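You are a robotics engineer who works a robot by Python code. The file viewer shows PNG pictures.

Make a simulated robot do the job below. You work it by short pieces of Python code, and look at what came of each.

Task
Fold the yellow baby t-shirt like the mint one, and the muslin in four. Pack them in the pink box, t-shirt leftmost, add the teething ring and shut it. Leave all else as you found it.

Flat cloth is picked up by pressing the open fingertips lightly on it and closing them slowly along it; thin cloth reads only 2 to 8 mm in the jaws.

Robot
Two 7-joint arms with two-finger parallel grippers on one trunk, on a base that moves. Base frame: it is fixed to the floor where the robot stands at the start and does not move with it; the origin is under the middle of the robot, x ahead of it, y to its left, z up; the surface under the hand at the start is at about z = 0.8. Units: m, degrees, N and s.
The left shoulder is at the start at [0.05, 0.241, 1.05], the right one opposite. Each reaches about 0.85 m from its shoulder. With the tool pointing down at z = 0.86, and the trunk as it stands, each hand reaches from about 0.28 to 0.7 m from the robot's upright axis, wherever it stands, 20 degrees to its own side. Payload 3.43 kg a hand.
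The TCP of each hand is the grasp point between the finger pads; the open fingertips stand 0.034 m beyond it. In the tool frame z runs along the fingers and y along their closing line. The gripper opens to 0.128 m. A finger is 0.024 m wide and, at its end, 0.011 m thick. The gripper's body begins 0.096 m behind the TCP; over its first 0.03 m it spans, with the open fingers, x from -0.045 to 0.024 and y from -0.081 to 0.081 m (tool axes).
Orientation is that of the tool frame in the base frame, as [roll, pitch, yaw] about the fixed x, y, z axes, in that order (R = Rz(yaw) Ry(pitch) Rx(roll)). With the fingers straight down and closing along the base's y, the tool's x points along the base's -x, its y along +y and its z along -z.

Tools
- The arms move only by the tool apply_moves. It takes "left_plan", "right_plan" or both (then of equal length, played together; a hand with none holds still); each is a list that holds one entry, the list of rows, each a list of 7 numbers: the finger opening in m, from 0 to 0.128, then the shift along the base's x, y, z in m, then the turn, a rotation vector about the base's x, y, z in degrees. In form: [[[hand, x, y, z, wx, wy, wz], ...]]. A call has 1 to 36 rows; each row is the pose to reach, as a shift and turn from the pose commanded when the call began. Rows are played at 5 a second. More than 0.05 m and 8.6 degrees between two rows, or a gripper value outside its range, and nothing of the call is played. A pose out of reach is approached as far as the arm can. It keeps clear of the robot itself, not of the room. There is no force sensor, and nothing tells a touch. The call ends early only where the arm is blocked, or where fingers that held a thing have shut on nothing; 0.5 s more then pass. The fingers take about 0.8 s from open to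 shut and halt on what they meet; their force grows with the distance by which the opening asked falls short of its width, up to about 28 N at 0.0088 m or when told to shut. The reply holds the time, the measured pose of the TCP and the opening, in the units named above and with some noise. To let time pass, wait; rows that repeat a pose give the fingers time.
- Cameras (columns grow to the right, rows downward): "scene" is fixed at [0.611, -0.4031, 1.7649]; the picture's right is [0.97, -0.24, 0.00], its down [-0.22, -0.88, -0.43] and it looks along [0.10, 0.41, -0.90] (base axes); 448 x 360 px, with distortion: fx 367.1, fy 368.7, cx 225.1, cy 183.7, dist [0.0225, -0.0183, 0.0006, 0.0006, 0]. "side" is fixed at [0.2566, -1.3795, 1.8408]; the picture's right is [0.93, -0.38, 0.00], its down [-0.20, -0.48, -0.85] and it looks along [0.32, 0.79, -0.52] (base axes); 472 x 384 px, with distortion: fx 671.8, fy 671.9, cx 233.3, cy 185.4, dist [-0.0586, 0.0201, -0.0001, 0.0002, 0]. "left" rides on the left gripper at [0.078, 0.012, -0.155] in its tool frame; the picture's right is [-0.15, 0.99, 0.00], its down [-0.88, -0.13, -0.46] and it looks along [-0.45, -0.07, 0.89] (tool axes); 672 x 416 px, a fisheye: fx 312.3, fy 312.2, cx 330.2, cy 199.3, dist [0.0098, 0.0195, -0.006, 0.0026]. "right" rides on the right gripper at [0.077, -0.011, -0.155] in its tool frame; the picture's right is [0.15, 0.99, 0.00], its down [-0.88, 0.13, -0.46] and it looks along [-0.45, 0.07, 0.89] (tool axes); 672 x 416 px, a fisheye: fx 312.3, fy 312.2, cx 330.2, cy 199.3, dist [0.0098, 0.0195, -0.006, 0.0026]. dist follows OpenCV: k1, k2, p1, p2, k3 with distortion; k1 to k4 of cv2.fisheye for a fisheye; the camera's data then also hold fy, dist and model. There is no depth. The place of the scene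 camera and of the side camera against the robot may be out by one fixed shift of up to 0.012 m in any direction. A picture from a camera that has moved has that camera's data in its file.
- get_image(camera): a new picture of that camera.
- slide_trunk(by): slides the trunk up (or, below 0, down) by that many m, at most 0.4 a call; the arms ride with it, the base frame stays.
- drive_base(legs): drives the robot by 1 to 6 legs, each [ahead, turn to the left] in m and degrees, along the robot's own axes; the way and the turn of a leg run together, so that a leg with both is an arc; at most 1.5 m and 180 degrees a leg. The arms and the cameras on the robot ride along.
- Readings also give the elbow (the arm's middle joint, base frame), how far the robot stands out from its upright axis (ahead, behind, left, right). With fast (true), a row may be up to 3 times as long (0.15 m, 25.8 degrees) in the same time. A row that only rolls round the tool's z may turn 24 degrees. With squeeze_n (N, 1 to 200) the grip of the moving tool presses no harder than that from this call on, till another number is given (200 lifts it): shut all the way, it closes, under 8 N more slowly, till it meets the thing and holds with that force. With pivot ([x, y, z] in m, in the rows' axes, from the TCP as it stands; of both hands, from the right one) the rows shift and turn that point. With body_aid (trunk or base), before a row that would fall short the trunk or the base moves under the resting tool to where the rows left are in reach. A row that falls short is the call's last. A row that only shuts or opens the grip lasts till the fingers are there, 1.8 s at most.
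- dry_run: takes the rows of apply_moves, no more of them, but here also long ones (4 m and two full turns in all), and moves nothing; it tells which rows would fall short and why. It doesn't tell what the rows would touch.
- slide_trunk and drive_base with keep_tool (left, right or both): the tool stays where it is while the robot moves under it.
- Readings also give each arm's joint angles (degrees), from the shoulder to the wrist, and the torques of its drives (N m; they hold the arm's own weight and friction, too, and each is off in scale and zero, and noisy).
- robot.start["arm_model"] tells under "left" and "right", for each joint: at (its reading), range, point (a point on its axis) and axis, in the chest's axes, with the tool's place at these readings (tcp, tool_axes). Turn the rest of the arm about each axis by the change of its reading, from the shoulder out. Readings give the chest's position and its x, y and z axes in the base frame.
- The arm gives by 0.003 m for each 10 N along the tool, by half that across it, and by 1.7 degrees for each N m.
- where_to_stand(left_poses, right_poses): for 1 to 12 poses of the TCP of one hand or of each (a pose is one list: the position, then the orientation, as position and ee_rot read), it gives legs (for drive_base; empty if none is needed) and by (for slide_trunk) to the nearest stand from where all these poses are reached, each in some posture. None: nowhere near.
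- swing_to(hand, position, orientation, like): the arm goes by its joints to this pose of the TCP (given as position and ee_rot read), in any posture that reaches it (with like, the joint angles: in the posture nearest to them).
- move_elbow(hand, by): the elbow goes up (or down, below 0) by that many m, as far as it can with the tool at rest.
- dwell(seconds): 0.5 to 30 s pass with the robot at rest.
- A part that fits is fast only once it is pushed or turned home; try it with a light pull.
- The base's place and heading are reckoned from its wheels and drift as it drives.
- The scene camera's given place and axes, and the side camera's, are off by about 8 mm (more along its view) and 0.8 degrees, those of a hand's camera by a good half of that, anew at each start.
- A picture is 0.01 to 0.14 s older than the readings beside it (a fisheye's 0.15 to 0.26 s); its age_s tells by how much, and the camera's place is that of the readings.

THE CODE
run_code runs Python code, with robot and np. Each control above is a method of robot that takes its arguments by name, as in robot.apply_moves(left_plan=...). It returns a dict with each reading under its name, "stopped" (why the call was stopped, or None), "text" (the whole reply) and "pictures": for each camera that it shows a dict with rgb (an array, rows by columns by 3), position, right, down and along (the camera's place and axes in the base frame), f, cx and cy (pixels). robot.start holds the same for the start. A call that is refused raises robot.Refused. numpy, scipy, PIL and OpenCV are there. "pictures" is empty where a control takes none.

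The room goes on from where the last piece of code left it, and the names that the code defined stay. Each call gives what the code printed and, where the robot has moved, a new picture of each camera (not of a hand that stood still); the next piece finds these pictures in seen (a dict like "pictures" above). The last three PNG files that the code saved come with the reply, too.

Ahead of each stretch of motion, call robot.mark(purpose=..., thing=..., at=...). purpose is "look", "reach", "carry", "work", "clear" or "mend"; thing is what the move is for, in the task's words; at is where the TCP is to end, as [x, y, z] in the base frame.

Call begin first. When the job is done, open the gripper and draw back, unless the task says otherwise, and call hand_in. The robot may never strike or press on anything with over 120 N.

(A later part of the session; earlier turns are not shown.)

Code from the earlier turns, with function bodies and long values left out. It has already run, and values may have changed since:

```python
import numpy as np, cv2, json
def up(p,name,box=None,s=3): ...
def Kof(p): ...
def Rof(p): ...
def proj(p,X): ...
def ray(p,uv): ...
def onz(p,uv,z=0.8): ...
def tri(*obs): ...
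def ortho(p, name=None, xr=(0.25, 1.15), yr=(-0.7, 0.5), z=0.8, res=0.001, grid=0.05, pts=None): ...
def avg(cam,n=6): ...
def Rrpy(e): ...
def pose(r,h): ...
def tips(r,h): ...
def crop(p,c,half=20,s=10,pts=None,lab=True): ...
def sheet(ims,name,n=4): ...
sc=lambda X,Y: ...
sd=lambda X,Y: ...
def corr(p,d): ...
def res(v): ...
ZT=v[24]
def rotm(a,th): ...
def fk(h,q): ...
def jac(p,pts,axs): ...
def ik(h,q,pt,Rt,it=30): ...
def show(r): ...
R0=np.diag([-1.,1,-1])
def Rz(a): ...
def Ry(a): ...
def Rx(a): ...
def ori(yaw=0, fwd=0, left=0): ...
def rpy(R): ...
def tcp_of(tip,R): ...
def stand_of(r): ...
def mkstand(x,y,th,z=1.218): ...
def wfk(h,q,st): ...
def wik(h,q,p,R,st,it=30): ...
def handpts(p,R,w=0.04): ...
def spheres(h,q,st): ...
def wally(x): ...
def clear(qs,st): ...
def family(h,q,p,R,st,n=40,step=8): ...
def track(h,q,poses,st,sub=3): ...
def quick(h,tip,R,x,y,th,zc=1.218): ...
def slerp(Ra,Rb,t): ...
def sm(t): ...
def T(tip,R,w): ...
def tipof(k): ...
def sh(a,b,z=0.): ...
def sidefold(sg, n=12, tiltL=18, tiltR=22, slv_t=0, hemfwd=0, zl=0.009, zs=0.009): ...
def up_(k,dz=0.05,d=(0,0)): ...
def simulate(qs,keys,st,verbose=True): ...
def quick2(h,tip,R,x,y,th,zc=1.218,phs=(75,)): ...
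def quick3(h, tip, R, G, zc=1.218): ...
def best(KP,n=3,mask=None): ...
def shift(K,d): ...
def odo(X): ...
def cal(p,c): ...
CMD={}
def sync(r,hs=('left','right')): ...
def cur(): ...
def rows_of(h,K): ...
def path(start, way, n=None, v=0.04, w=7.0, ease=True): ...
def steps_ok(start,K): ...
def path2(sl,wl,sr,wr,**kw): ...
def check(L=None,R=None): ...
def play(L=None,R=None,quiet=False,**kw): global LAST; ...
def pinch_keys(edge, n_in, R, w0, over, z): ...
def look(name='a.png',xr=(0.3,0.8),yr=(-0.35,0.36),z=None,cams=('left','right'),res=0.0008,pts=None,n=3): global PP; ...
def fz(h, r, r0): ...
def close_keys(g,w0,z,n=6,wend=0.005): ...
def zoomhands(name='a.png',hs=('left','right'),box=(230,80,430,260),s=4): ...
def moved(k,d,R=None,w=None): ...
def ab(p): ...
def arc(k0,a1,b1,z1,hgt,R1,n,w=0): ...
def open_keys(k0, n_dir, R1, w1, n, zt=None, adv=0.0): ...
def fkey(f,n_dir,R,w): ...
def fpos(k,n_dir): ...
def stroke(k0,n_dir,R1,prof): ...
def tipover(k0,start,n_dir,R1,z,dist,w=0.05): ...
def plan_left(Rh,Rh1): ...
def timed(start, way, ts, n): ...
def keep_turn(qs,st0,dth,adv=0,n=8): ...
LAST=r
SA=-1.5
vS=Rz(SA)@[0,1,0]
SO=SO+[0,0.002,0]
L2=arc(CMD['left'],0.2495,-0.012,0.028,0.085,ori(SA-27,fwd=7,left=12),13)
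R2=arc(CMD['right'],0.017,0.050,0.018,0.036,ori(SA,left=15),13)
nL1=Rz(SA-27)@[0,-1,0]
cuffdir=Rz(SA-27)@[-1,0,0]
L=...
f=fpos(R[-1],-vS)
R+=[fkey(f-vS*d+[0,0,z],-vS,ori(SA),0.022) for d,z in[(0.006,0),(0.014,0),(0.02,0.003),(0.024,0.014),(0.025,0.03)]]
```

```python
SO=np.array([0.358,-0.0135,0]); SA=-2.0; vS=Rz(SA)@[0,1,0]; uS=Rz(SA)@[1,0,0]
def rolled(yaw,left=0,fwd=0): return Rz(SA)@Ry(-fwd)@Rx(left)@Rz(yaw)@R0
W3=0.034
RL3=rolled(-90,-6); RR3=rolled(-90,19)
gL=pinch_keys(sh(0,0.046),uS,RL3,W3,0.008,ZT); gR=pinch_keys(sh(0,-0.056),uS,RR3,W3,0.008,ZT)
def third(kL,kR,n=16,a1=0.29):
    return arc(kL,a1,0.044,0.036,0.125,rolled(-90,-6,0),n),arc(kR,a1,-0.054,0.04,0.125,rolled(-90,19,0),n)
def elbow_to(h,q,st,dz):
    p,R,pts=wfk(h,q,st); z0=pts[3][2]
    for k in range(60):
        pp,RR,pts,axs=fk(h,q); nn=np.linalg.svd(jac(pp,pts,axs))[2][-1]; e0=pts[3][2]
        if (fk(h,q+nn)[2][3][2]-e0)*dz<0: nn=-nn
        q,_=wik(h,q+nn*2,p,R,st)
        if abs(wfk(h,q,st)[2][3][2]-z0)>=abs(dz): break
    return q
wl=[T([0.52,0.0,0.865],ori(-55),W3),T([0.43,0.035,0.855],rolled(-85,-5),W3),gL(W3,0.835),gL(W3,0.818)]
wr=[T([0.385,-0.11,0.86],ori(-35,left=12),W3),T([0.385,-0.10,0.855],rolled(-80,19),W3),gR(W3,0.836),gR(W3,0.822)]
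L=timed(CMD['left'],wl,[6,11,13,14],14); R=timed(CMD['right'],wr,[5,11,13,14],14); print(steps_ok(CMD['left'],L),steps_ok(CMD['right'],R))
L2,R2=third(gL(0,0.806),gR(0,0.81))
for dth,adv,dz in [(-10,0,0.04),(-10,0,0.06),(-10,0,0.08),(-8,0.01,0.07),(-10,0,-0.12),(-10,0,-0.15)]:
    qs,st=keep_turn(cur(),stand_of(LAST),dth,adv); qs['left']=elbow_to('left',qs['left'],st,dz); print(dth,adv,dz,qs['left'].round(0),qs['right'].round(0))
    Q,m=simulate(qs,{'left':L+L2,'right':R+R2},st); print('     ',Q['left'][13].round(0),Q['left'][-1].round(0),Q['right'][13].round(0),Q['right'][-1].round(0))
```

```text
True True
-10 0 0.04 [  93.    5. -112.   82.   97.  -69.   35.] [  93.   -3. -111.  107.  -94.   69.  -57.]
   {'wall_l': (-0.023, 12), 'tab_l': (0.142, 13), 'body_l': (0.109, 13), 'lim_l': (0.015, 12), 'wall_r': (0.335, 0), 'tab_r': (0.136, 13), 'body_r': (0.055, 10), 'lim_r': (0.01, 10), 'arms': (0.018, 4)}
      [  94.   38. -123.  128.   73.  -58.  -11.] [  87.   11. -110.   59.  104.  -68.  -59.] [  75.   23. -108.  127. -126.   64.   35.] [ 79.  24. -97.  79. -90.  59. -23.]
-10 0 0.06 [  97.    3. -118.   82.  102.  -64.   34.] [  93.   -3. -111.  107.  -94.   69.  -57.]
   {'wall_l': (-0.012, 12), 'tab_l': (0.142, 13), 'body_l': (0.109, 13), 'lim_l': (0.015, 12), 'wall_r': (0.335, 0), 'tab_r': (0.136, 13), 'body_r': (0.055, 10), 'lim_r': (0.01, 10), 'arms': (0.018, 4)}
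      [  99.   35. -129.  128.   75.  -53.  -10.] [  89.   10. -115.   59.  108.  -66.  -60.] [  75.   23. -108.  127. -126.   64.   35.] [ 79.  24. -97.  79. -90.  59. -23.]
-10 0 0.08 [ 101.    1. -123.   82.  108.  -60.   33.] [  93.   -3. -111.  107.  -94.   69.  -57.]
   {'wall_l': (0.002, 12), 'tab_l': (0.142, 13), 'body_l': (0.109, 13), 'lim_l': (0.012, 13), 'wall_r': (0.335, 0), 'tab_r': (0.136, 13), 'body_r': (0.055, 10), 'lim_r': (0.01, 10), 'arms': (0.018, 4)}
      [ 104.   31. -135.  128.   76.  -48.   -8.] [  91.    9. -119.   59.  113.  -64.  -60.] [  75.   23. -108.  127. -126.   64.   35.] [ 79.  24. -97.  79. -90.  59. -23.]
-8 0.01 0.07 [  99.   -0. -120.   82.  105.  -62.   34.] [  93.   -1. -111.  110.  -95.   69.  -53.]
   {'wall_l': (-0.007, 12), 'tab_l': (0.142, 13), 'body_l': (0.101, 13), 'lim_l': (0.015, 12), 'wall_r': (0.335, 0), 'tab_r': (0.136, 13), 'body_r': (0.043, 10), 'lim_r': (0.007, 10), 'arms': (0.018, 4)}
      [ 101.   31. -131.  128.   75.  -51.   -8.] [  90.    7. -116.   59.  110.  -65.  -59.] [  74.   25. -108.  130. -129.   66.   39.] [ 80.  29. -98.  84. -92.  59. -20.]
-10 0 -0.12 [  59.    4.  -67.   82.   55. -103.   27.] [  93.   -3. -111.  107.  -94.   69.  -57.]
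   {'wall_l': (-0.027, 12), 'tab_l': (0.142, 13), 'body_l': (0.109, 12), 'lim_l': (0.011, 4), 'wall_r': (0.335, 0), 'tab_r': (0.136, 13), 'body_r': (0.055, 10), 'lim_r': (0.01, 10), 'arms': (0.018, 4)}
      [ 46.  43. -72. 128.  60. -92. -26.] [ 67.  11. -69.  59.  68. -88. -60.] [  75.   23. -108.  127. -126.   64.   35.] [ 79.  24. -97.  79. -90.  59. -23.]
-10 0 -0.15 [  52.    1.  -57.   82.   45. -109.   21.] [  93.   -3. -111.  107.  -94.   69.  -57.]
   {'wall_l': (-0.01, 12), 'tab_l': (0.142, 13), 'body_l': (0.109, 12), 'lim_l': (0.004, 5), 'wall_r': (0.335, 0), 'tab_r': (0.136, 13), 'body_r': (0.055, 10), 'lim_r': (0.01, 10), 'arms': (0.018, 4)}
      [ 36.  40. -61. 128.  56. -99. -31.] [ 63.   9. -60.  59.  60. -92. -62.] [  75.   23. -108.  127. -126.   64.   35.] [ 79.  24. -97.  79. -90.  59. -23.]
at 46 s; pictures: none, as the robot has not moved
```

```python
def plan3(lL,lR,bL=0.048,bR=-0.058):
    gL=pinch_keys(sh(0,bL),uS,rolled(-90,lL),W3,0.008,ZT); gR=pinch_keys(sh(0,bR),uS,rolled(-90,lR),W3,0.008,ZT)
    wl=[T([0.535,-0.01,0.865],rolled(-55,lL/2),W3),T([0.44,0.03,0.855],rolled(-85,lL),W3),gL(W3,0.832),gL(W3,0.818)]
    wr=[T([0.395,-0.11,0.86],rolled(-28,lR*0.8),W3),T([0.39,-0.095,0.855],rolled(-75,lR),W3),gR(W3,0.836),gR(W3,0.822)]
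    L=timed(CMD['left'],wl,[6,11,14,15],15); R=timed(CMD['right'],wr,[5,11,14,15],15)
    L2=arc(gL(0,0.806),0.29,bL-0.002,0.036,0.125,rolled(-90,lL,6),16); R2=arc(gR(0,0.81),0.29,bR+0.002,0.04,0.125,rolled(-90,lR,6),16)
    return gL,gR,L,R,L2,R2
for lL,lR,dz in [(5,28,0),(8,30,0),(0,23,0.05),(3,26,0.04),(0,23,0.07)]:
    gL,gR,L,R,L2,R2=plan3(lL,lR); qs=cur(); st=stand_of(LAST)
    if dz: qs['left']=elbow_to('left',qs['left'],st,dz)
    print(lL,lR,dz,steps_ok(CMD['left'],L),steps_ok(CMD['right'],R))
    Q,m=simulate(qs,{'left':L+L2,'right':R+R2},st); print('     ',Q['left'][14].round(0),Q['left'][-1].round(0),Q['right'][14].round(0),Q['right'][-1].round(0), [round(clear({h:Q[h][i] for h in Q},st)['arms'],3) for i in (3,6,9,14,22,30)])
```

```text
5 28 0 True True
   {'wall_l': (0.014, 13), 'tab_l': (0.143, 14), 'body_l': (0.11, 14), 'lim_l': (0.016, 30), 'wall_r': (0.341, 0), 'tab_r': (0.121, 14), 'body_r': (0.042, 10), 'lim_r': (0.001, 7), 'arms': (0.025, 3)}
      [  86.   20. -112.  118.   73.  -76.  -13.] [  83.   -7. -104.   50.   85.  -73.  -54.] [  64.   42. -106.  138. -146.   60.   40.] [  77.   48. -100.  100. -102.   44.  -13.] [np.float64(0.025), np.float64(0.041), np.float64(0.081), np.float64(0.038), np.float64(0.036), np.float64(0.034)]
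8 30 0 True True
   {'wall_l': (0.027, 13), 'tab_l': (0.141, 14), 'body_l': (0.107, 14), 'lim_l': (0.014, 30), 'wall_r': (0.341, 0), 'tab_r': (0.118, 14), 'body_r': (0.04, 11), 'lim_r': (0.0, 6), 'arms': (0.026, 3)}
      [  86.   17. -113.  117.   74.  -78.  -10.] [  83.   -9. -105.   49.   84.  -75.  -53.] [  63.   44. -106.  138. -148.   58.   39.] [  77.   49. -100.  100. -101.   42.  -15.] [np.float64(0.026), np.float64(0.041), np.float64(0.081), np.float64(0.034), np.float64(0.032), np.float64(0.03)]
0 23 0.05 True True
   {'wall_l': (0.02, 13), 'tab_l': (0.144, 14), 'body_l': (0.116, 14), 'lim_l': (0.015, 0), 'wall_r': (0.339, 0), 'tab_r': (0.13, 14), 'body_r': (0.045, 10), 'lim_r': (0.002, 8), 'arms': (0.024, 3)}
      [  98.   18. -125.  119.   81.  -58.  -13.] [  88.   -5. -114.   51.  100.  -65.  -58.] [  69.   37. -107.  136. -139.   65.   42.] [  79.   45. -100.   99. -103.   50.  -10.] [np.float64(0.024), np.float64(0.037), np.float64(0.076), np.float64(0.038), np.float64(0.036), np.float64(0.034)]
3 26 0.04 True True
   {'wall_l': (0.026, 13), 'tab_l': (0.143, 14), 'body_l': (0.112, 14), 'lim_l': (0.016, 0), 'wall_r': (0.34, 0), 'tab_r': (0.125, 14), 'body_r': (0.043, 10), 'lim_r': (0.001, 8), 'arms': (0.025, 3)}
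      [  96.   17. -123.  118.   79.  -63.  -11.] [  87.   -7. -113.   51.   96.  -68.  -56.] [  66.   40. -107.  137. -143.   62.   41.] [  78.   47. -100.  100. -102.   47.  -12.] [np.float64(0.025), np.float64(0.039), np.float64(0.079), np.float64(0.038), np.float64(0.036), np.float64(0.034)]
0 23 0.07 True True
   {'wall_l': (0.039, 13), 'tab_l': (0.144, 14), 'body_l': (0.116, 14), 'lim_l': (0.013, 0), 'wall_r': (0.339, 0), 'tab_r': (0.13, 14), 'body_r': (0.045, 10), 'lim_r': (0.002, 8), 'arms': (0.024, 3)}
      [ 104.   14. -131.  119.   84.  -51.  -12.] [  90.   -6. -119.   51.  106.  -63.  -59.] [  69.   37. -107.  136. -139.   65.   42.] [  79.   45. -100.   99. -103.   50.  -10.] [np.float64(0.024), np.float64(0.037), np.float64(0.076), np.float64(0.038), np.float64(0.036), np.float64(0.034)]
at 46 s; pictures: none, as the robot has not moved
```

```python
def tl(yaw,lean=0,pitch=0):
    # lean: about the closing axis, wrist toward the camera side; pitch: about the tool's x
    return Rz(yaw)@R0@Ry(-lean)@Rx(pitch)
print((tl(112,18)[:,2]).round(2),tl(112,18)[:,0].round(2))
def plan3(lL,y0,y1,lR,bL=0.047,bR=-0.061):
    RR=tl(SA+y0,lR); nR=Rz(SA+y0-90)@[1,0,0]
    gL=pinch_keys(sh(0,bL),uS,rolled(-90,lL),W3,0.008,ZT); gR=pinch_keys(sh(0.0,bR-0.004),nR,RR,W3,0.009,ZT)
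    wl=[T([0.555,-0.02,0.865],rolled(-55,lL/2),W3),T([0.46,0.03,0.855],rolled(-85,lL),W3),gL(W3,0.832),gL(W3,0.818)]
    wr=[T([0.385,-0.115,0.86],tl(35,5),W3),T([0.385,-0.10,0.855],tl(85,lR*0.9),W3),gR(W3,0.836),gR(W3,0.821)]
    L=timed(CMD['left'],wl,[6,12,16,17],17); R=timed(CMD['right'],wr,[5,12,16,17],17)
    L2=arc(gL(0,0.806),0.29,bL-0.002,0.036,0.125,rolled(-90,lL,6),16); R2=arc(gR(0,0.81),0.29,ab(tipof(gR(0)))[1]+0.002,0.04,0.125,tl(SA+y1,lR),16)
    return gL,gR,L,R,L2,R2
for a in [(8,110,70,18),(8,110,65,18),(8,105,65,20),(6,110,65,17)]:
    gL,gR,L,R,L2,R2=plan3(*a); qs=cur(); st=stand_of(LAST)
    print(a,steps_ok(CMD['left'],L),steps_ok(CMD['right'],R),ab(tipof(gR(0))))
    Q,m=simulate(qs,{'left':L+L2,'right':R+R2},st); print('     ',Q['left'][16].round(0),Q['left'][-1].round(0),Q['right'][16].round(0),Q['right'][-1].round(0), [float(round(clear({h:Q[h][i] for h in Q},st)['arms'],3)) for i in (3,6,9,16,24,32)],Q['right'][:,6].round(0))
```

```text
[-0.12  0.29 -0.95] [ 0.36 -0.88 -0.31]
(8, 110, 70, 18) True True (np.float64(0.038527397452222244), np.float64(-0.05097717412364758), np.float64(0.0))
   {'wall_l': (0.028, 15), 'tab_l': (0.141, 16), 'body_l': (0.107, 16), 'lim_l': (0.014, 32), 'wall_r': (0.333, 0), 'tab_r': (0.137, 16), 'body_r': (0.024, 4), 'lim_r': (-0.001, 27), 'arms': (0.027, 32)}
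      [  86.   17. -113.  117.   74.  -78.  -10.] [  83.   -9. -105.   49.   84.  -75.  -53.] [ 105.   16. -138.  130. -123.   33. -140.] [ 110.   23. -143.   96.  -77.   28. -166.] [0.065, 0.073, 0.068, 0.037, 0.032, 0.027] [ -52.  -57.  -63.  -68.  -74.  -79.  -84.  -90.  -96. -102. -108. -115.
 -121. -128. -134. -141. -140. -143. -144. -147. -152. -157. -163. -167.
 -169. -171. -172. -173. -172. -172. -170. -168. -166.]
(8, 110, 65, 18) True True (np.float64(0.038527397452222244), np.float64(-0.05097717412364758), np.float64(0.0))
   {'wall_l': (0.028, 15), 'tab_l': (0.141, 16), 'body_l': (0.107, 16), 'lim_l': (0.014, 32), 'wall_r': (0.333, 0), 'tab_r': (0.137, 16), 'body_r': (0.024, 4), 'lim_r': (0.003, 32), 'arms': (0.022, 32)}
      [  86.   17. -113.  117.   74.  -78.  -10.] [  83.   -9. -105.   49.   84.  -75.  -53.] [ 105.   16. -138.  130. -123.   33. -140.] [ 110.   22. -144.   97.  -80.   27. -156.] [0.065, 0.073, 0.068, 0.037, 0.032, 0.022] [ -52.  -57.  -63.  -68.  -74.  -79.  -84.  -90.  -96. -102. -108. -115.
 -121. -128. -134. -141. -140. -143. -144. -146. -150. -155. -159. -162.
 -165. -166. -166. -166. -165. -164. -162. -159. -156.]
(8, 105, 65, 20) True True (np.float64(0.039602958877851806), np.float64(-0.054388419150796646), np.float64(0.0))
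   {'wall_l': (0.028, 15), 'tab_l': (0.141, 16), 'body_l': (0.107, 16), 'lim_l': (0.014, 32), 'wall_r': (0.333, 0), 'tab_r': (0.136, 16), 'body_r': (0.024, 5), 'lim_r': (-0.001, 32), 'arms': (0.03, 32)}
      [  86.   17. -113.  117.   74.  -78.  -10.] [  83.   -9. -105.   49.   84.  -75.  -53.] [ 104.   18. -138.  132. -131.   34. -131.] [ 112.   22. -148.   99.  -83.   22. -153.] [0.065, 0.074, 0.071, 0.045, 0.041, 0.03] [ -52.  -57.  -63.  -68.  -74.  -79.  -84.  -89.  -95. -101. -107. -113.
 -118. -122. -127. -131. -131. -133. -134. -135. -139. -144. -150. -155.
 -159. -161. -163. -163. -163. -162. -160. -157. -153.]
(6, 110, 65, 17) True True (np.float64(0.038527397452222244), np.float64(-0.05097717412364758), np.float64(0.0))
   {'wall_l': (0.019, 15), 'tab_l': (0.142, 16), 'body_l': (0.109, 16), 'lim_l': (0.016, 32), 'wall_r': (0.333, 0), 'tab_r': (0.138, 16), 'body_r': (0.024, 4), 'lim_r': (0.004, 10), 'arms': (0.025, 32)}
      [  86.   19. -112.  117.   73.  -77.  -12.] [  83.   -7. -104.   49.   84.  -74.  -54.] [ 105.   15. -137.  129. -121.   34. -141.] [ 109.   23. -142.   96.  -81.   30. -157.] [0.066, 0.074, 0.07, 0.04, 0.035, 0.025] [ -52.  -57.  -63.  -68.  -74.  -79.  -85.  -91.  -97. -103. -109. -116.
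 -122. -129. -136. -142. -141. -144. -145. -148. -151. -156. -160. -163.
 -165. -166. -166. -166. -165. -164. -162. -160. -157.]
at 46 s; pictures: none, as the robot has not moved
```

```python
gL,gR,L,R,L2,R2=plan3(8,110,65,17,bR=-0.058)
wr=[T([0.405,-0.125,0.86],tl(35,5),W3),T([0.395,-0.10,0.855],tl(85,15),W3),gR(W3,0.836),gR(W3,0.821)]
wl=[T([0.57,-0.015,0.865],rolled(-55,4),W3),T([0.465,0.03,0.855],rolled(-85,8),W3),gL(W3,0.832),gL(W3,0.818)]
L=timed(CMD['left'],wl,[6,12,16,17],17); R=timed(CMD['right'],wr,[5,12,16,17],17)
Q,m=check(L,R)
d=robot.dry_run(left_plan=[rows_of('left',L+[gL(W3,0.806)]+L2)],right_plan=[rows_of('right',R+[gR(W3,0.808)]+R2)]); print(d['text'])
if d['text'].startswith('every') and m['wall_l'][0]>0.015:
    robot.mark(purpose='reach',thing='yellow baby t-shirt',at=gL(W3,0.806)[0].round(3).tolist())
    r=play(L,R); show(r)
    fp=list(tips(r,'left'))+list(tips(r,'right'))
    look(xr=(0.3,0.6),yr=(-0.16,0.14),res=0.0004,pts=fp,z=0.806)
```

```text
{'wall_l': (0.028, 15), 'tab_l': (0.141, 16), 'body_l': (0.107, 16), 'lim_l': (0.017, 0), 'wall_r': (0.336, 0), 'tab_r': (0.138, 16), 'body_r': (0.04, 4), 'lim_r': (0.006, 9), 'arms': (0.032, 15)}
   rows {'left': 17, 'right': 17} {'left': [86.0, 17.0, -113.0, 117.0, 74.0, -79.0, -10.0], 'right': [103.0, 17.0, -135.0, 129.0, -120.0, 36.0, -144.0]}
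every row is in reach
   left err mm [-0.4  0.   0. ] tip [0.3842 0.0327 0.818 ] w 0.0337 tq [12.49, -0.13, 4.58, 0.78, 0.05, -0.16, -0.01]
   right err mm [-0.   0.1  0.1] tip [ 0.3805 -0.0674  0.8211] w 0.0344 tq [9.98, 1.12, 4.64, 0.34, -0.4, -0.08, 0.14]
t 49.5 stopped None base [0.1139, -0.1498, 21.8] chest [0.1133, -0.1522, 1.2197] out [0.41, 0.28, 0.38, 0.38]
  left [0.3841, 0.0279, 0.8517] [-179.9, -8.1, 88.1] w 0.0337 q [85.3, 17.2, -112.4, 116.8, 73.2, -79.1, -10.3] elb [0.322, 0.27, 1.187] tq [12.49, -0.13, 4.58, 0.78, 0.05, -0.16, -0.01]
  right [0.3836, -0.0768, 0.8536] [179.9, 16.9, -71.9] w 0.0344 q [103.2, 16.6, -134.7, 128.5, -119.8, 35.9, -144.1] elb [0.552, -0.317, 1.275] tq [9.98, 1.12, 4.64, 0.34, -0.4, -0.08, 0.14]
at 49 s; pictures: scene, right, left, side, a.png
```

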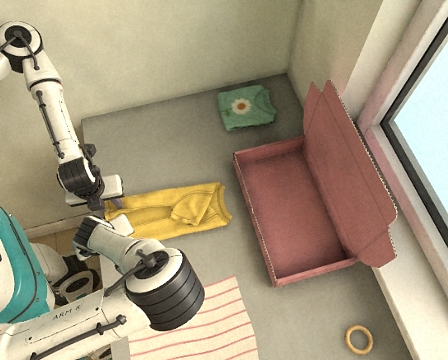

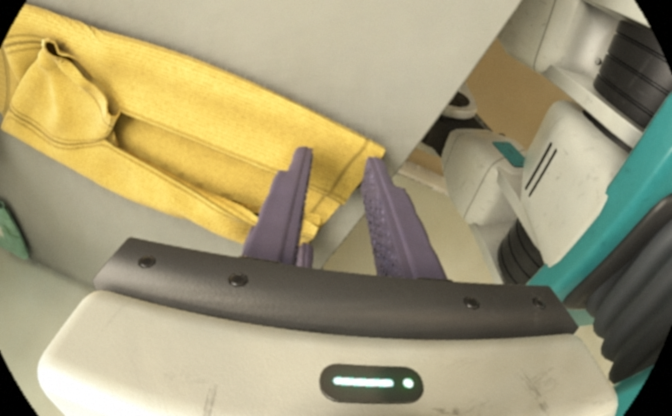

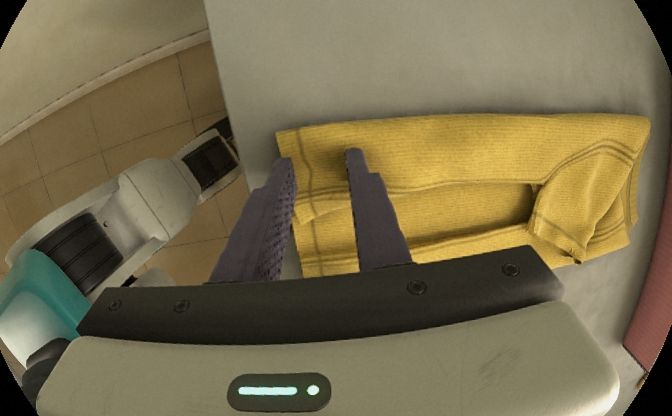

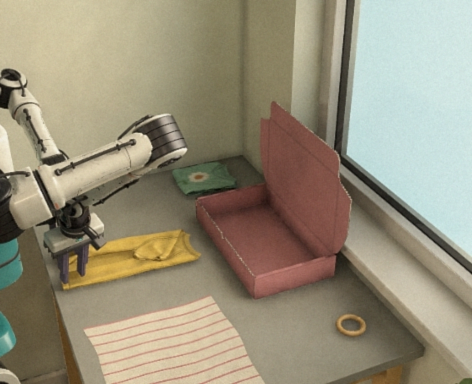

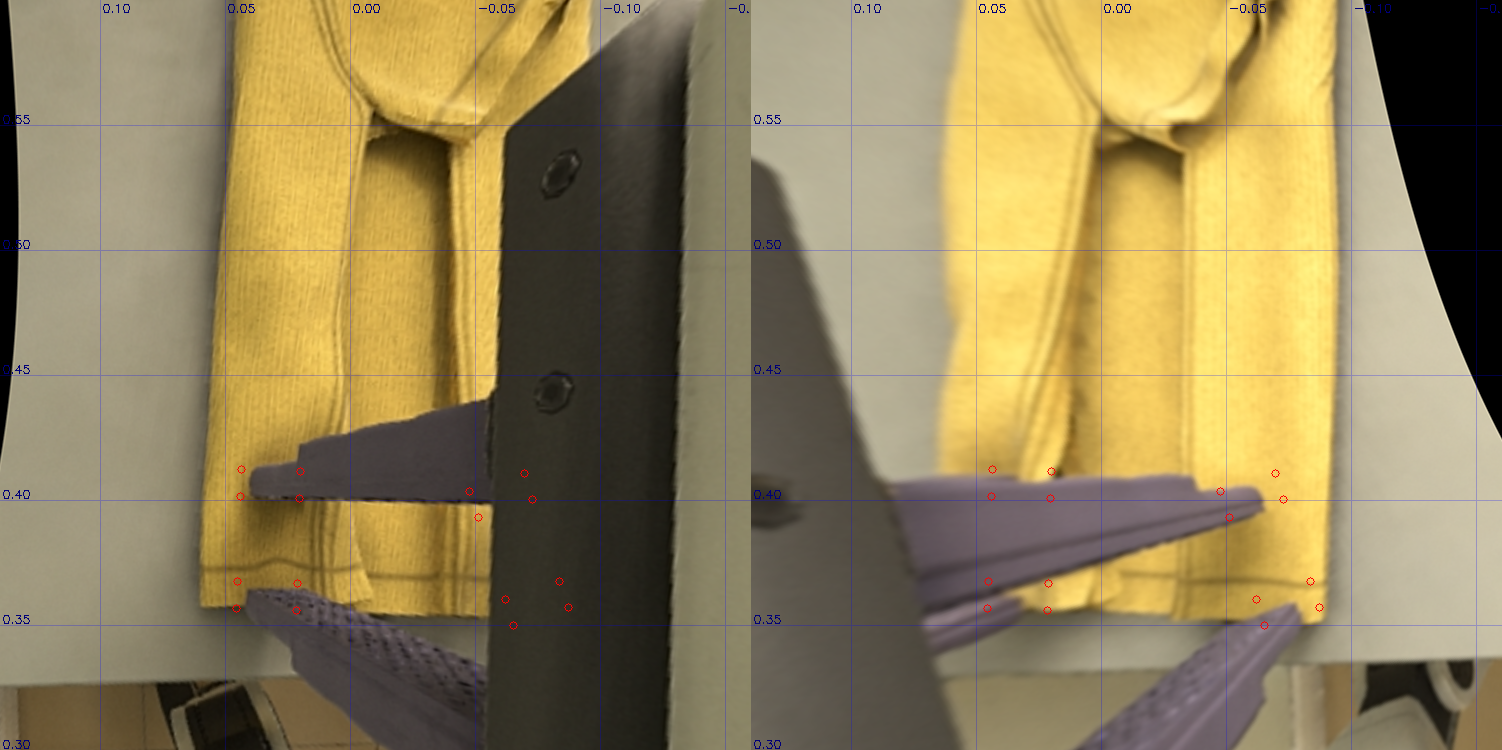

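```python
SO=np.array([0.355,-0.0135,0])
gL,gR,_,_,_,_=plan3(8,110,65,17,bR=-0.058)
zL,zR=0.8050,0.8070
r=play([gL(W3,zL+0.004),gL(W3,zL)],[gR(W3,zR+0.004),gR(W3,zR)])
eL=r['left_position'][2]-CMD['left'][0][2]; eR=r['right_position'][2]-CMD['right'][0][2]; print(eL,eR)
zL+=eL-0.002 if eL>0.0008 else -0.002; zR+=eR-0.002 if eR>0.0008 else -0.002
r=play([gL(W3,zL)]+close_keys(gL,W3,zL,5,0.008),[gR(W3,zR)]+close_keys(gR,W3,zR,5,0.008)); zoomhands(box=(220,70,440,270))
```

```text
left err mm [ 0.3 -0.1  0.9] tip [0.382  0.0326 0.8059] w 0.0335 tq [10.04, -0.91, 3.87, -0.22, 0.27, -0.28, 0.01]
   right err mm [0.3 0.1 0.4] tip [ 0.3778 -0.0674  0.8074] w 0.0344 tq [9.12, 0.63, 4.02, 0.06, -0.26, -0.22, 0.06]
0.0009308856627865403 0.0003856382972566852
   left err mm [-1.1 -0.   1.4] tip [0.3934 0.0321 0.8053] w 0.0023 tq [11.53, -0.61, 4.38, 0.22, -0.24, -0.08, 0.04]
   right err mm [-1.3  0.1  1.7] tip [ 0.3885 -0.0633  0.8067] w 0.0034 tq [9.87, 0.09, 3.44, -1.28, -0.26, 0.19, 0.01]
at 52 s; pictures: scene, right, left, side, a.png
```

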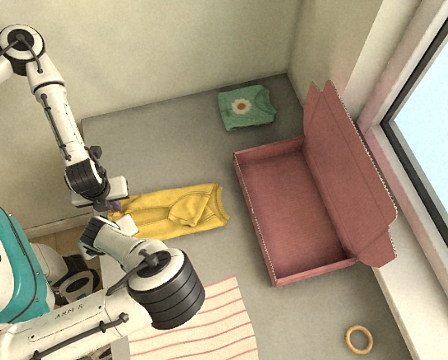

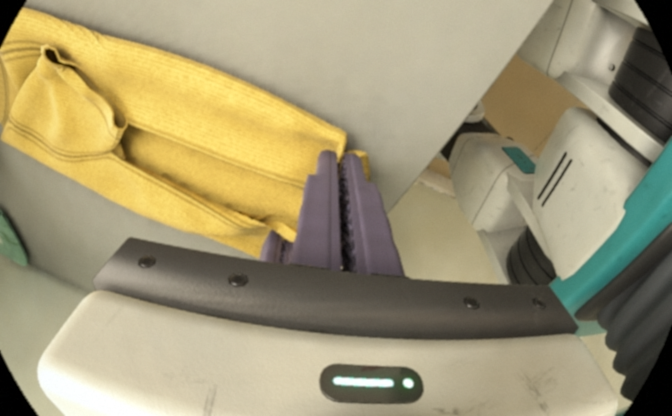

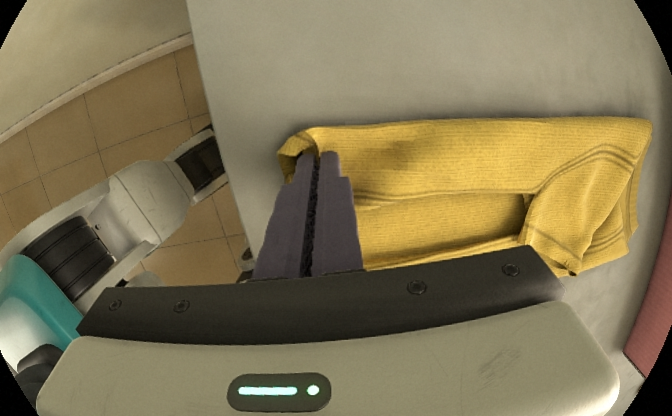

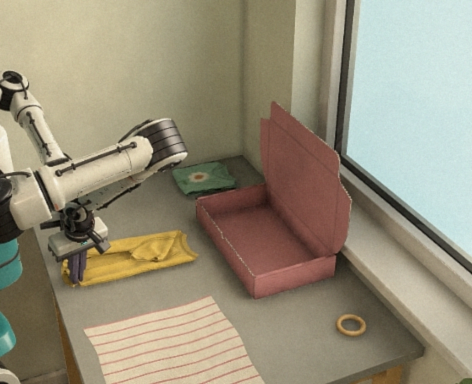

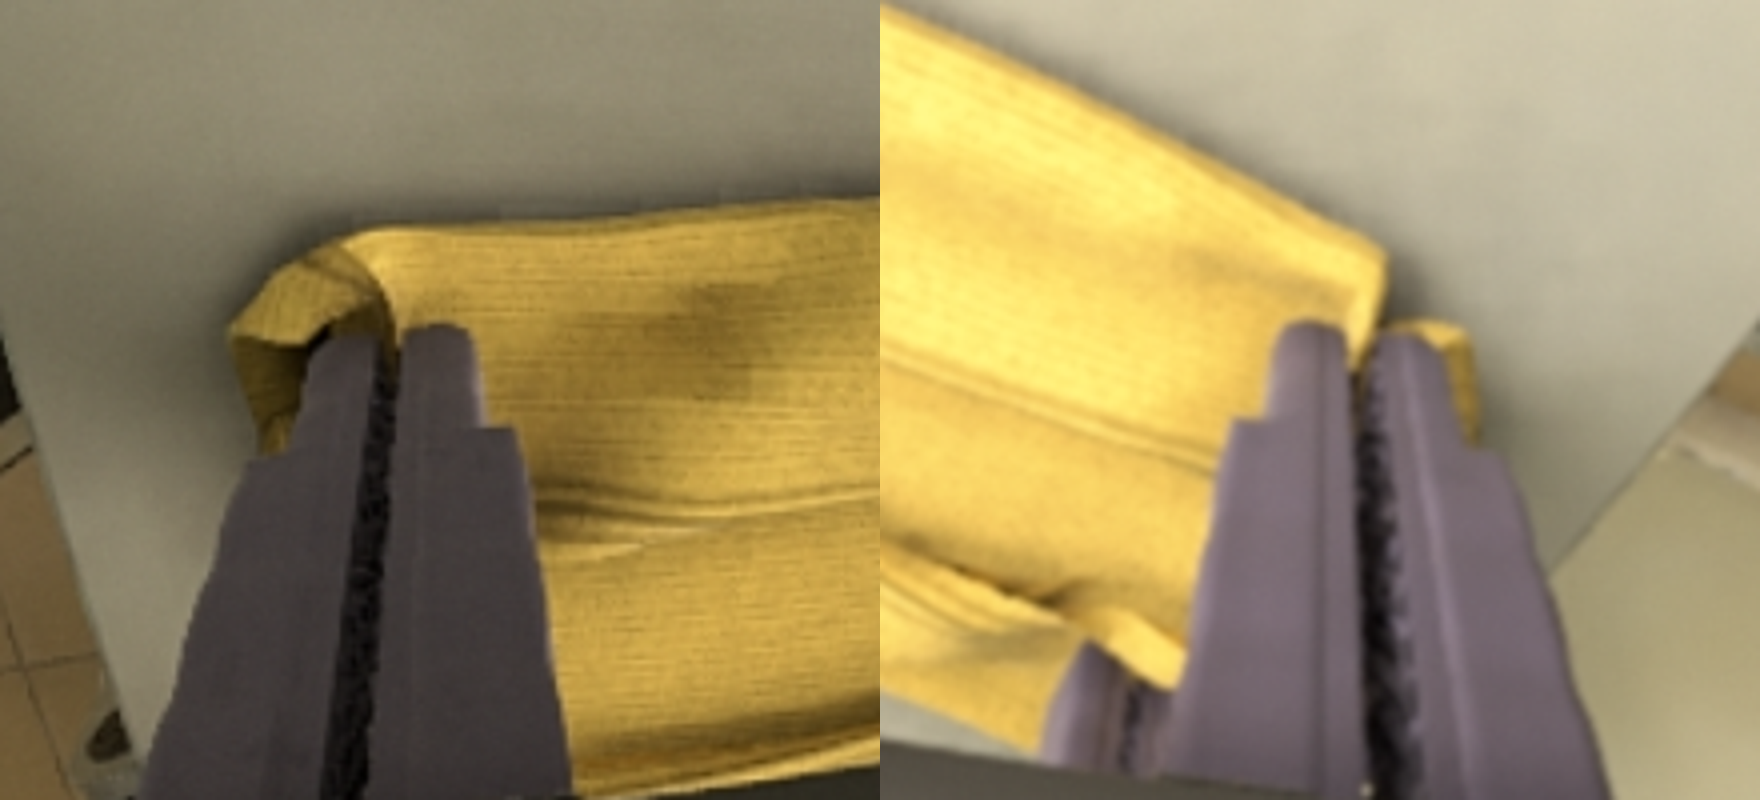

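```python
kL,kR=CMD['left'],CMD['right']; print(ab(tipof(kL)),ab(tipof(kR)))
L2=arc(kL,0.30,0.052,0.036,0.13,rolled(-90,8,6),16); R2=arc(kR,0.30,-0.055,0.04,0.13,tl(SA+68,17),16)
check(L2,R2)
robot.mark(purpose='work',thing='yellow baby t-shirt',at=L2[-1][0].round(3).tolist())
r=play(L2[:6],R2[:6]); zoomhands(box=(150,40,550,300),s=2); up(avg('side',6),'c.png',box=(40,185,210,305),s=7)
```

```text
(np.float64(0.03800000000000001), np.float64(0.04700000000000001), np.float64(0.006134359748128482)) (np.float64(0.0366480122106504), np.float64(-0.048661214410298914), np.float64(0.007203474085341943))
   {'wall_l': (0.03, 1), 'tab_l': (0.149, 0), 'body_l': (0.118, 0), 'lim_l': (0.013, 15), 'wall_r': (0.404, 0), 'tab_r': (0.143, 0), 'body_r': (0.079, 0), 'lim_r': (0.002, 10), 'arms': (0.028, 0)}
   rows {'left': 16, 'right': 16} {'left': [82.0, -10.0, -105.0, 45.0, 84.0, -74.0, -55.0], 'right': [106.0, 27.0, -138.0, 95.0, -81.0, 33.0, -164.0]}
   left err mm [-0.  -0.3 -0. ] tip [0.4756 0.0306 0.9138] w 0.0023 tq [13.4, -0.61, 5.21, -0.81, 0.07, -0.28, 0.01]
   right err mm [0.3 0.  0.1] tip [ 0.4713 -0.0681  0.9135] w 0.0034 tq [10.42, -0.03, 5.58, -1.68, -0.21, -0.29, 0.15]
at 54 s; pictures: scene, right, left, side, a.png, c.png
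```

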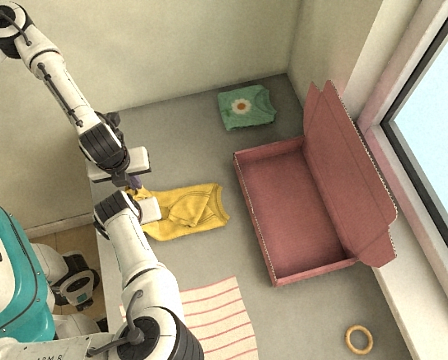

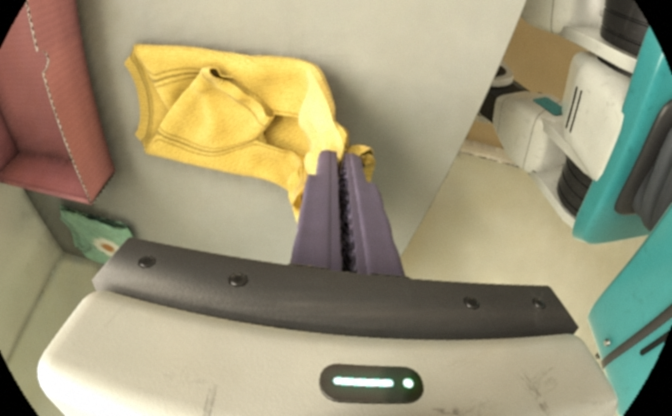

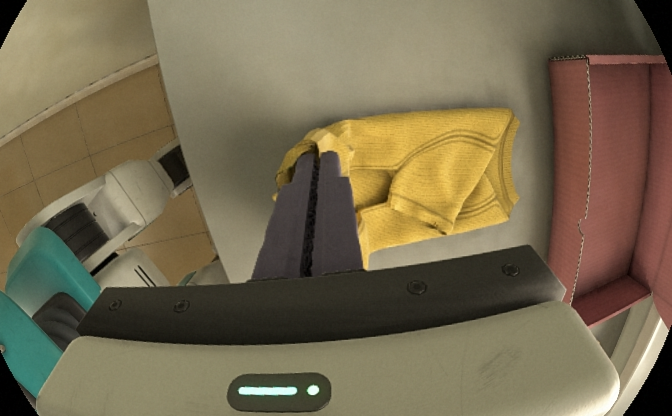

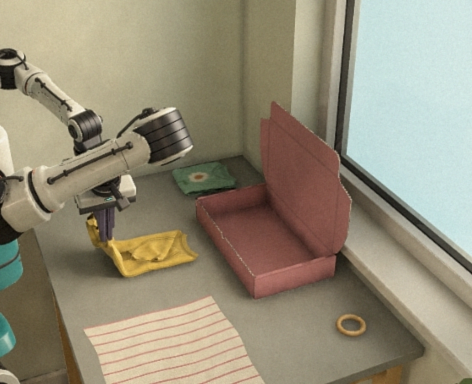

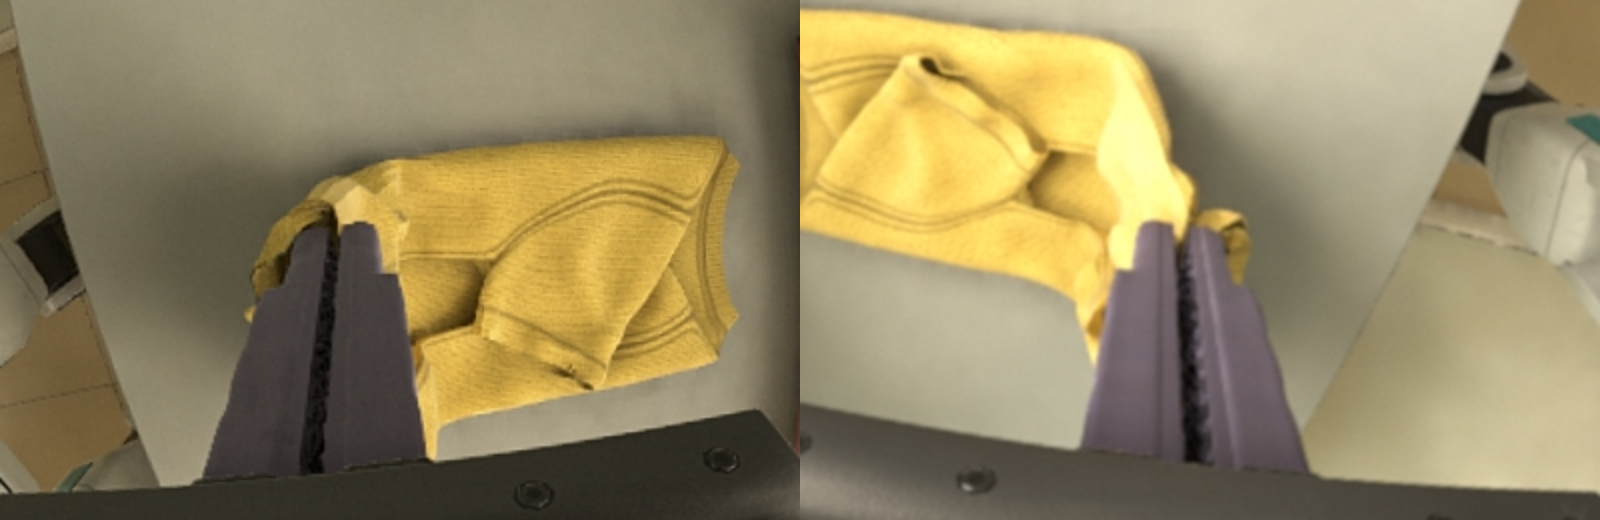

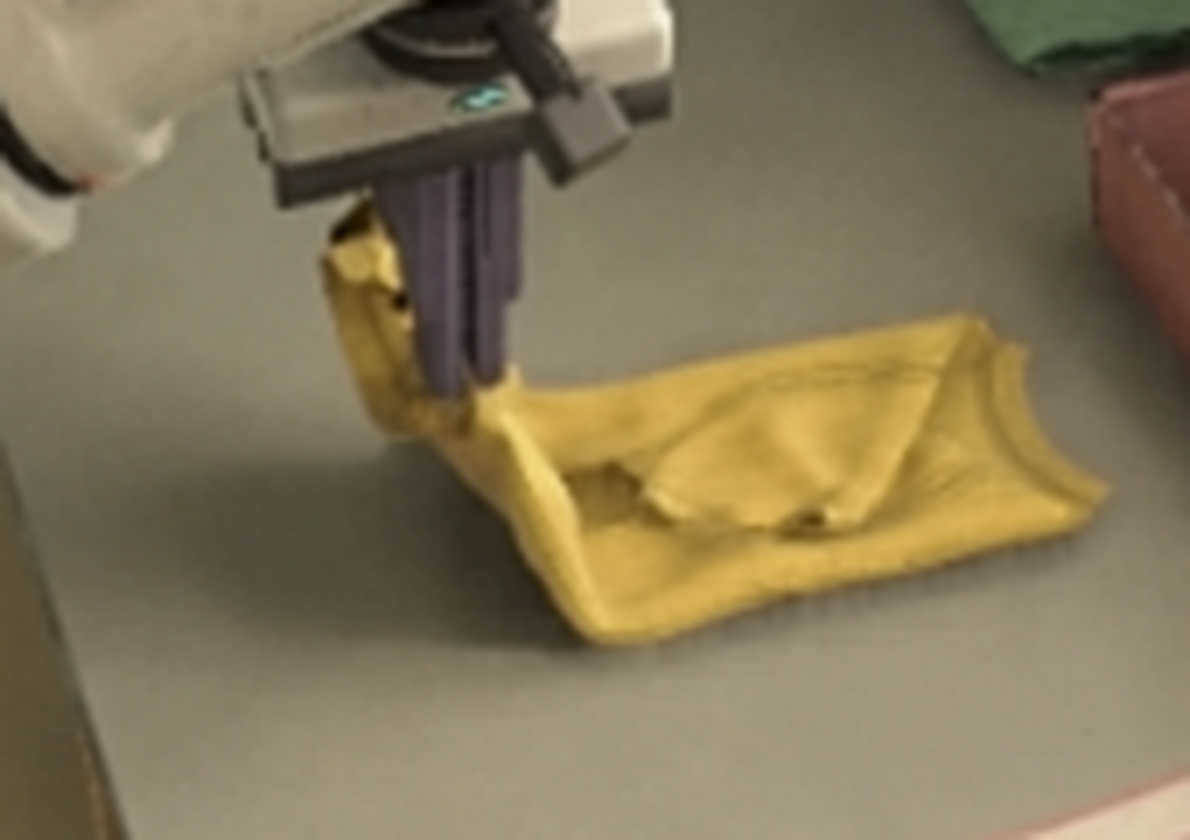

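```python
r=play(L2[6:],R2[6:])
look(xr=(0.45,0.8),yr=(-0.16,0.14),res=0.0005,cams=('left','right'),z=ZT+0.015)
zoomhands('b.png',box=(150,40,550,300),s=2); up(avg('side',6),'c.png',box=(90,195,220,295),s=9)
```

```text
left err mm [ 0.1 -0.3  0.3] tip [0.6566 0.0277 0.8341] w 0.0023 tq [15.94, -1.28, 3.33, -0.4, -0.02, 0.05, 0.04]
   right err mm [-0.4  0.3 -0. ] tip [ 0.6525 -0.0787  0.8378] w 0.0034 tq [12.56, -0.57, 5.97, -1.19, -0.31, -0.24, 0.15]
at 57 s; pictures: scene, right, left, side, a.png, b.png, c.png
```

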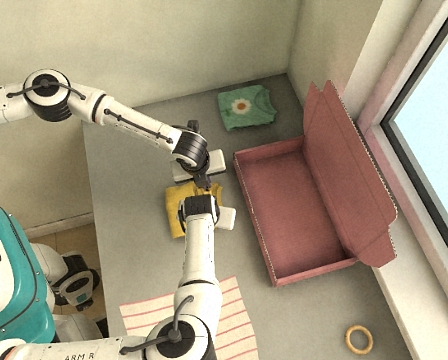

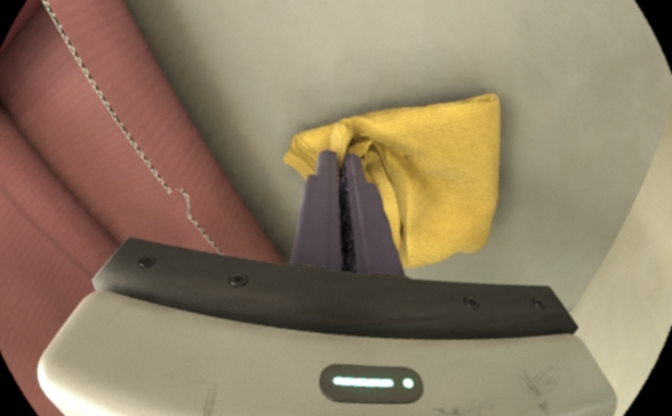

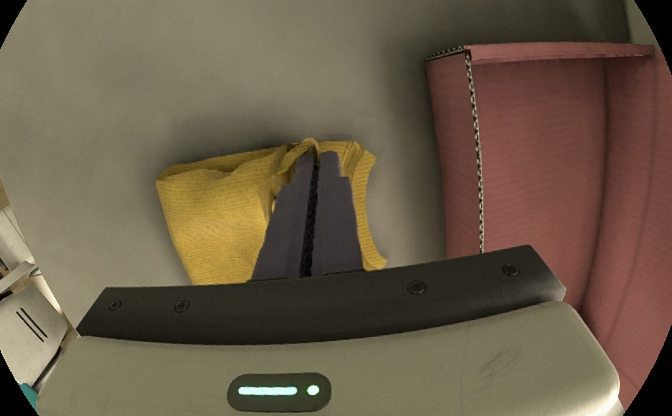

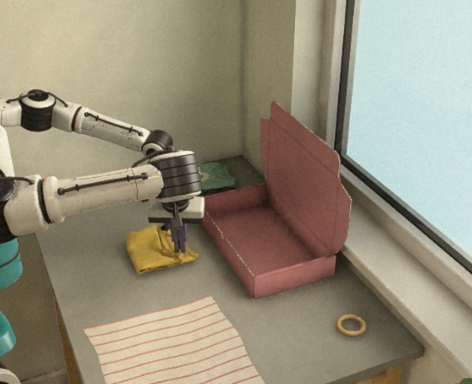

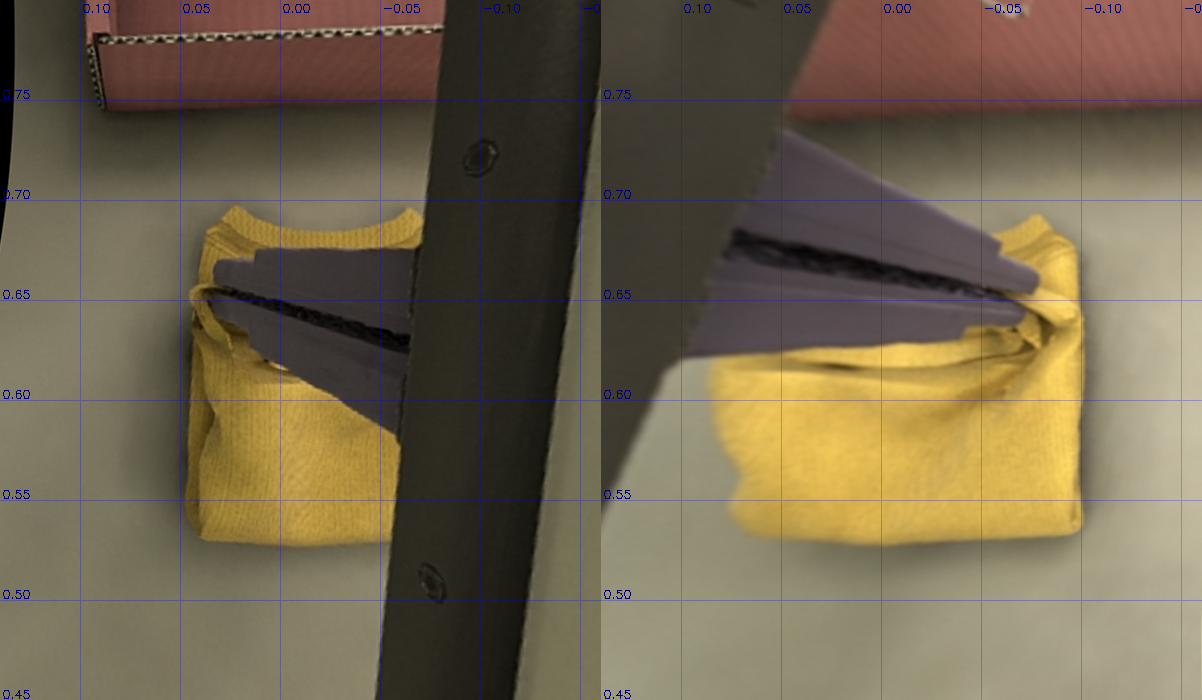

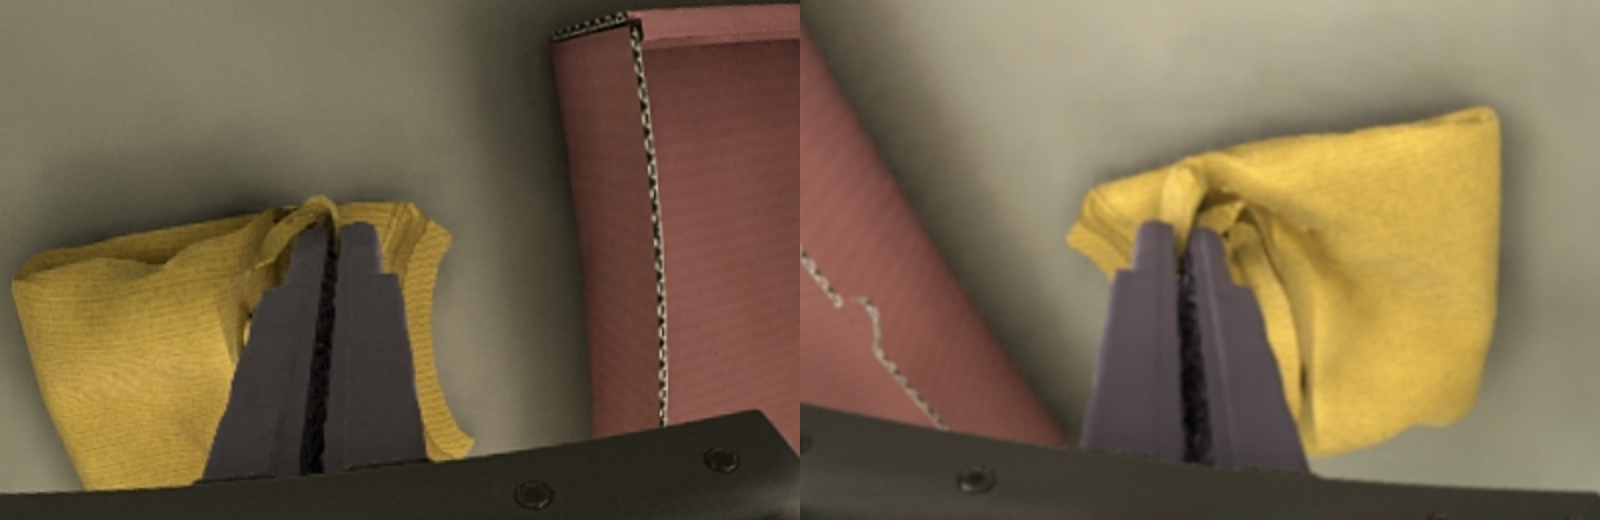

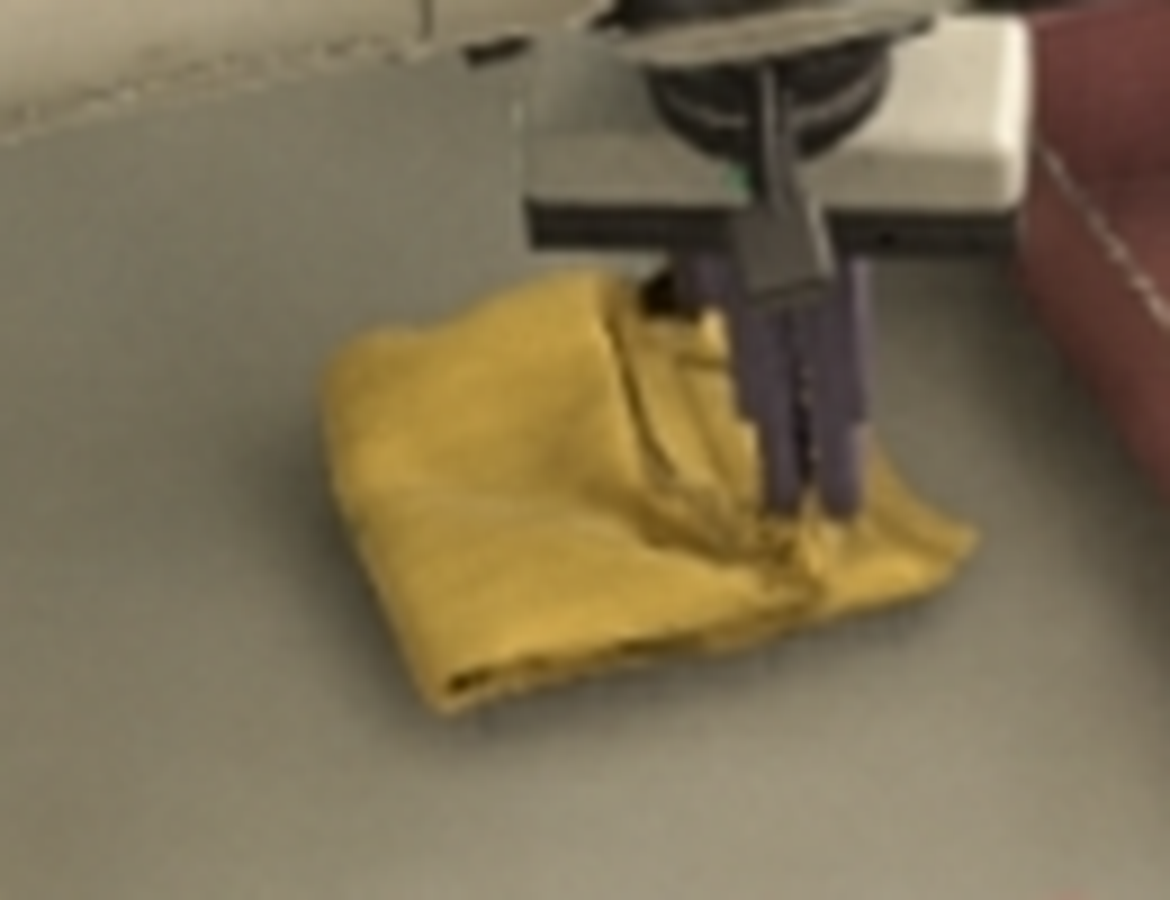

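```python
nR3=Rz(SA-22)@[1,0,0]
RLb=rolled(-90,8,12); RRb=tl(SA+72,17)
L=open_keys(CMD['left'],uS,rolled(-90,8,8),0.025,3,0.832,0.003); R=open_keys(CMD['right'],nR3,tl(SA+68,17),0.025,3,0.834,0.003)
f=fpos(L[-1],uS); L+=[fkey(f+uS*d+[0,0,z],uS,slerp(L[-1][1],RLb,t),0.025) for d,z,t in[(0.01,-0.001,.3),(0.022,-0.003,.6),(0.034,-0.003,1),(0.04,0.008,1),(0.038,0.03,1),(0.03,0.05,1)]]
f=fpos(R[-1],nR3); R+=[fkey(f+uS*d+[0,0,z],nR3,tl(SA+66,17),0.025) for d,z in[(0.01,-0.002),(0.022,-0.004),(0.034,-0.004),(0.04,0.008),(0.038,0.03),(0.03,0.05)]]
check(L,R)
robot.mark(purpose='clear',thing='yellow baby t-shirt',at=L[-1][0].round(3).tolist())
r=play(L,R)
look(xr=(0.45,0.8),yr=(-0.16,0.14),res=0.0005,cams=('left','right'),z=ZT+0.015)
zoomhands('b.png',box=(150,40,550,300),s=2); up(avg('side',6),'c.png',box=(90,195,220,295),s=9)
```

```text
{'wall_l': (0.168, 0), 'tab_l': (0.14, 5), 'body_l': (0.108, 6), 'lim_l': (0.005, 6), 'wall_r': (0.423, 0), 'tab_r': (0.147, 5), 'body_r': (0.224, 5), 'lim_r': (-0.002, 6), 'arms': (0.035, 8)}
   rows {'left': 9, 'right': 9} {'left': [87.0, -12.0, -103.0, 41.0, 84.0, -73.0, -57.0], 'right': [101.0, 35.0, -121.0, 89.0, -82.0, 49.0, -171.0]}
   left err mm [0.1 0.1 0.1] tip [0.6994 0.0266 0.8847] w 0.0254 tq [16.55, -1.38, 3.73, -1.26, -0.06, 0.0, -0.01]
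   right err mm [ 0.1 -0.4  0.3] tip [ 0.6946 -0.0859  0.8843] w 0.0254 tq [13.51, -0.88, 7.05, -1.89, -0.12, -0.21, 0.08]
at 59 s; pictures: scene, right, left, side, a.png, b.png, c.png
```

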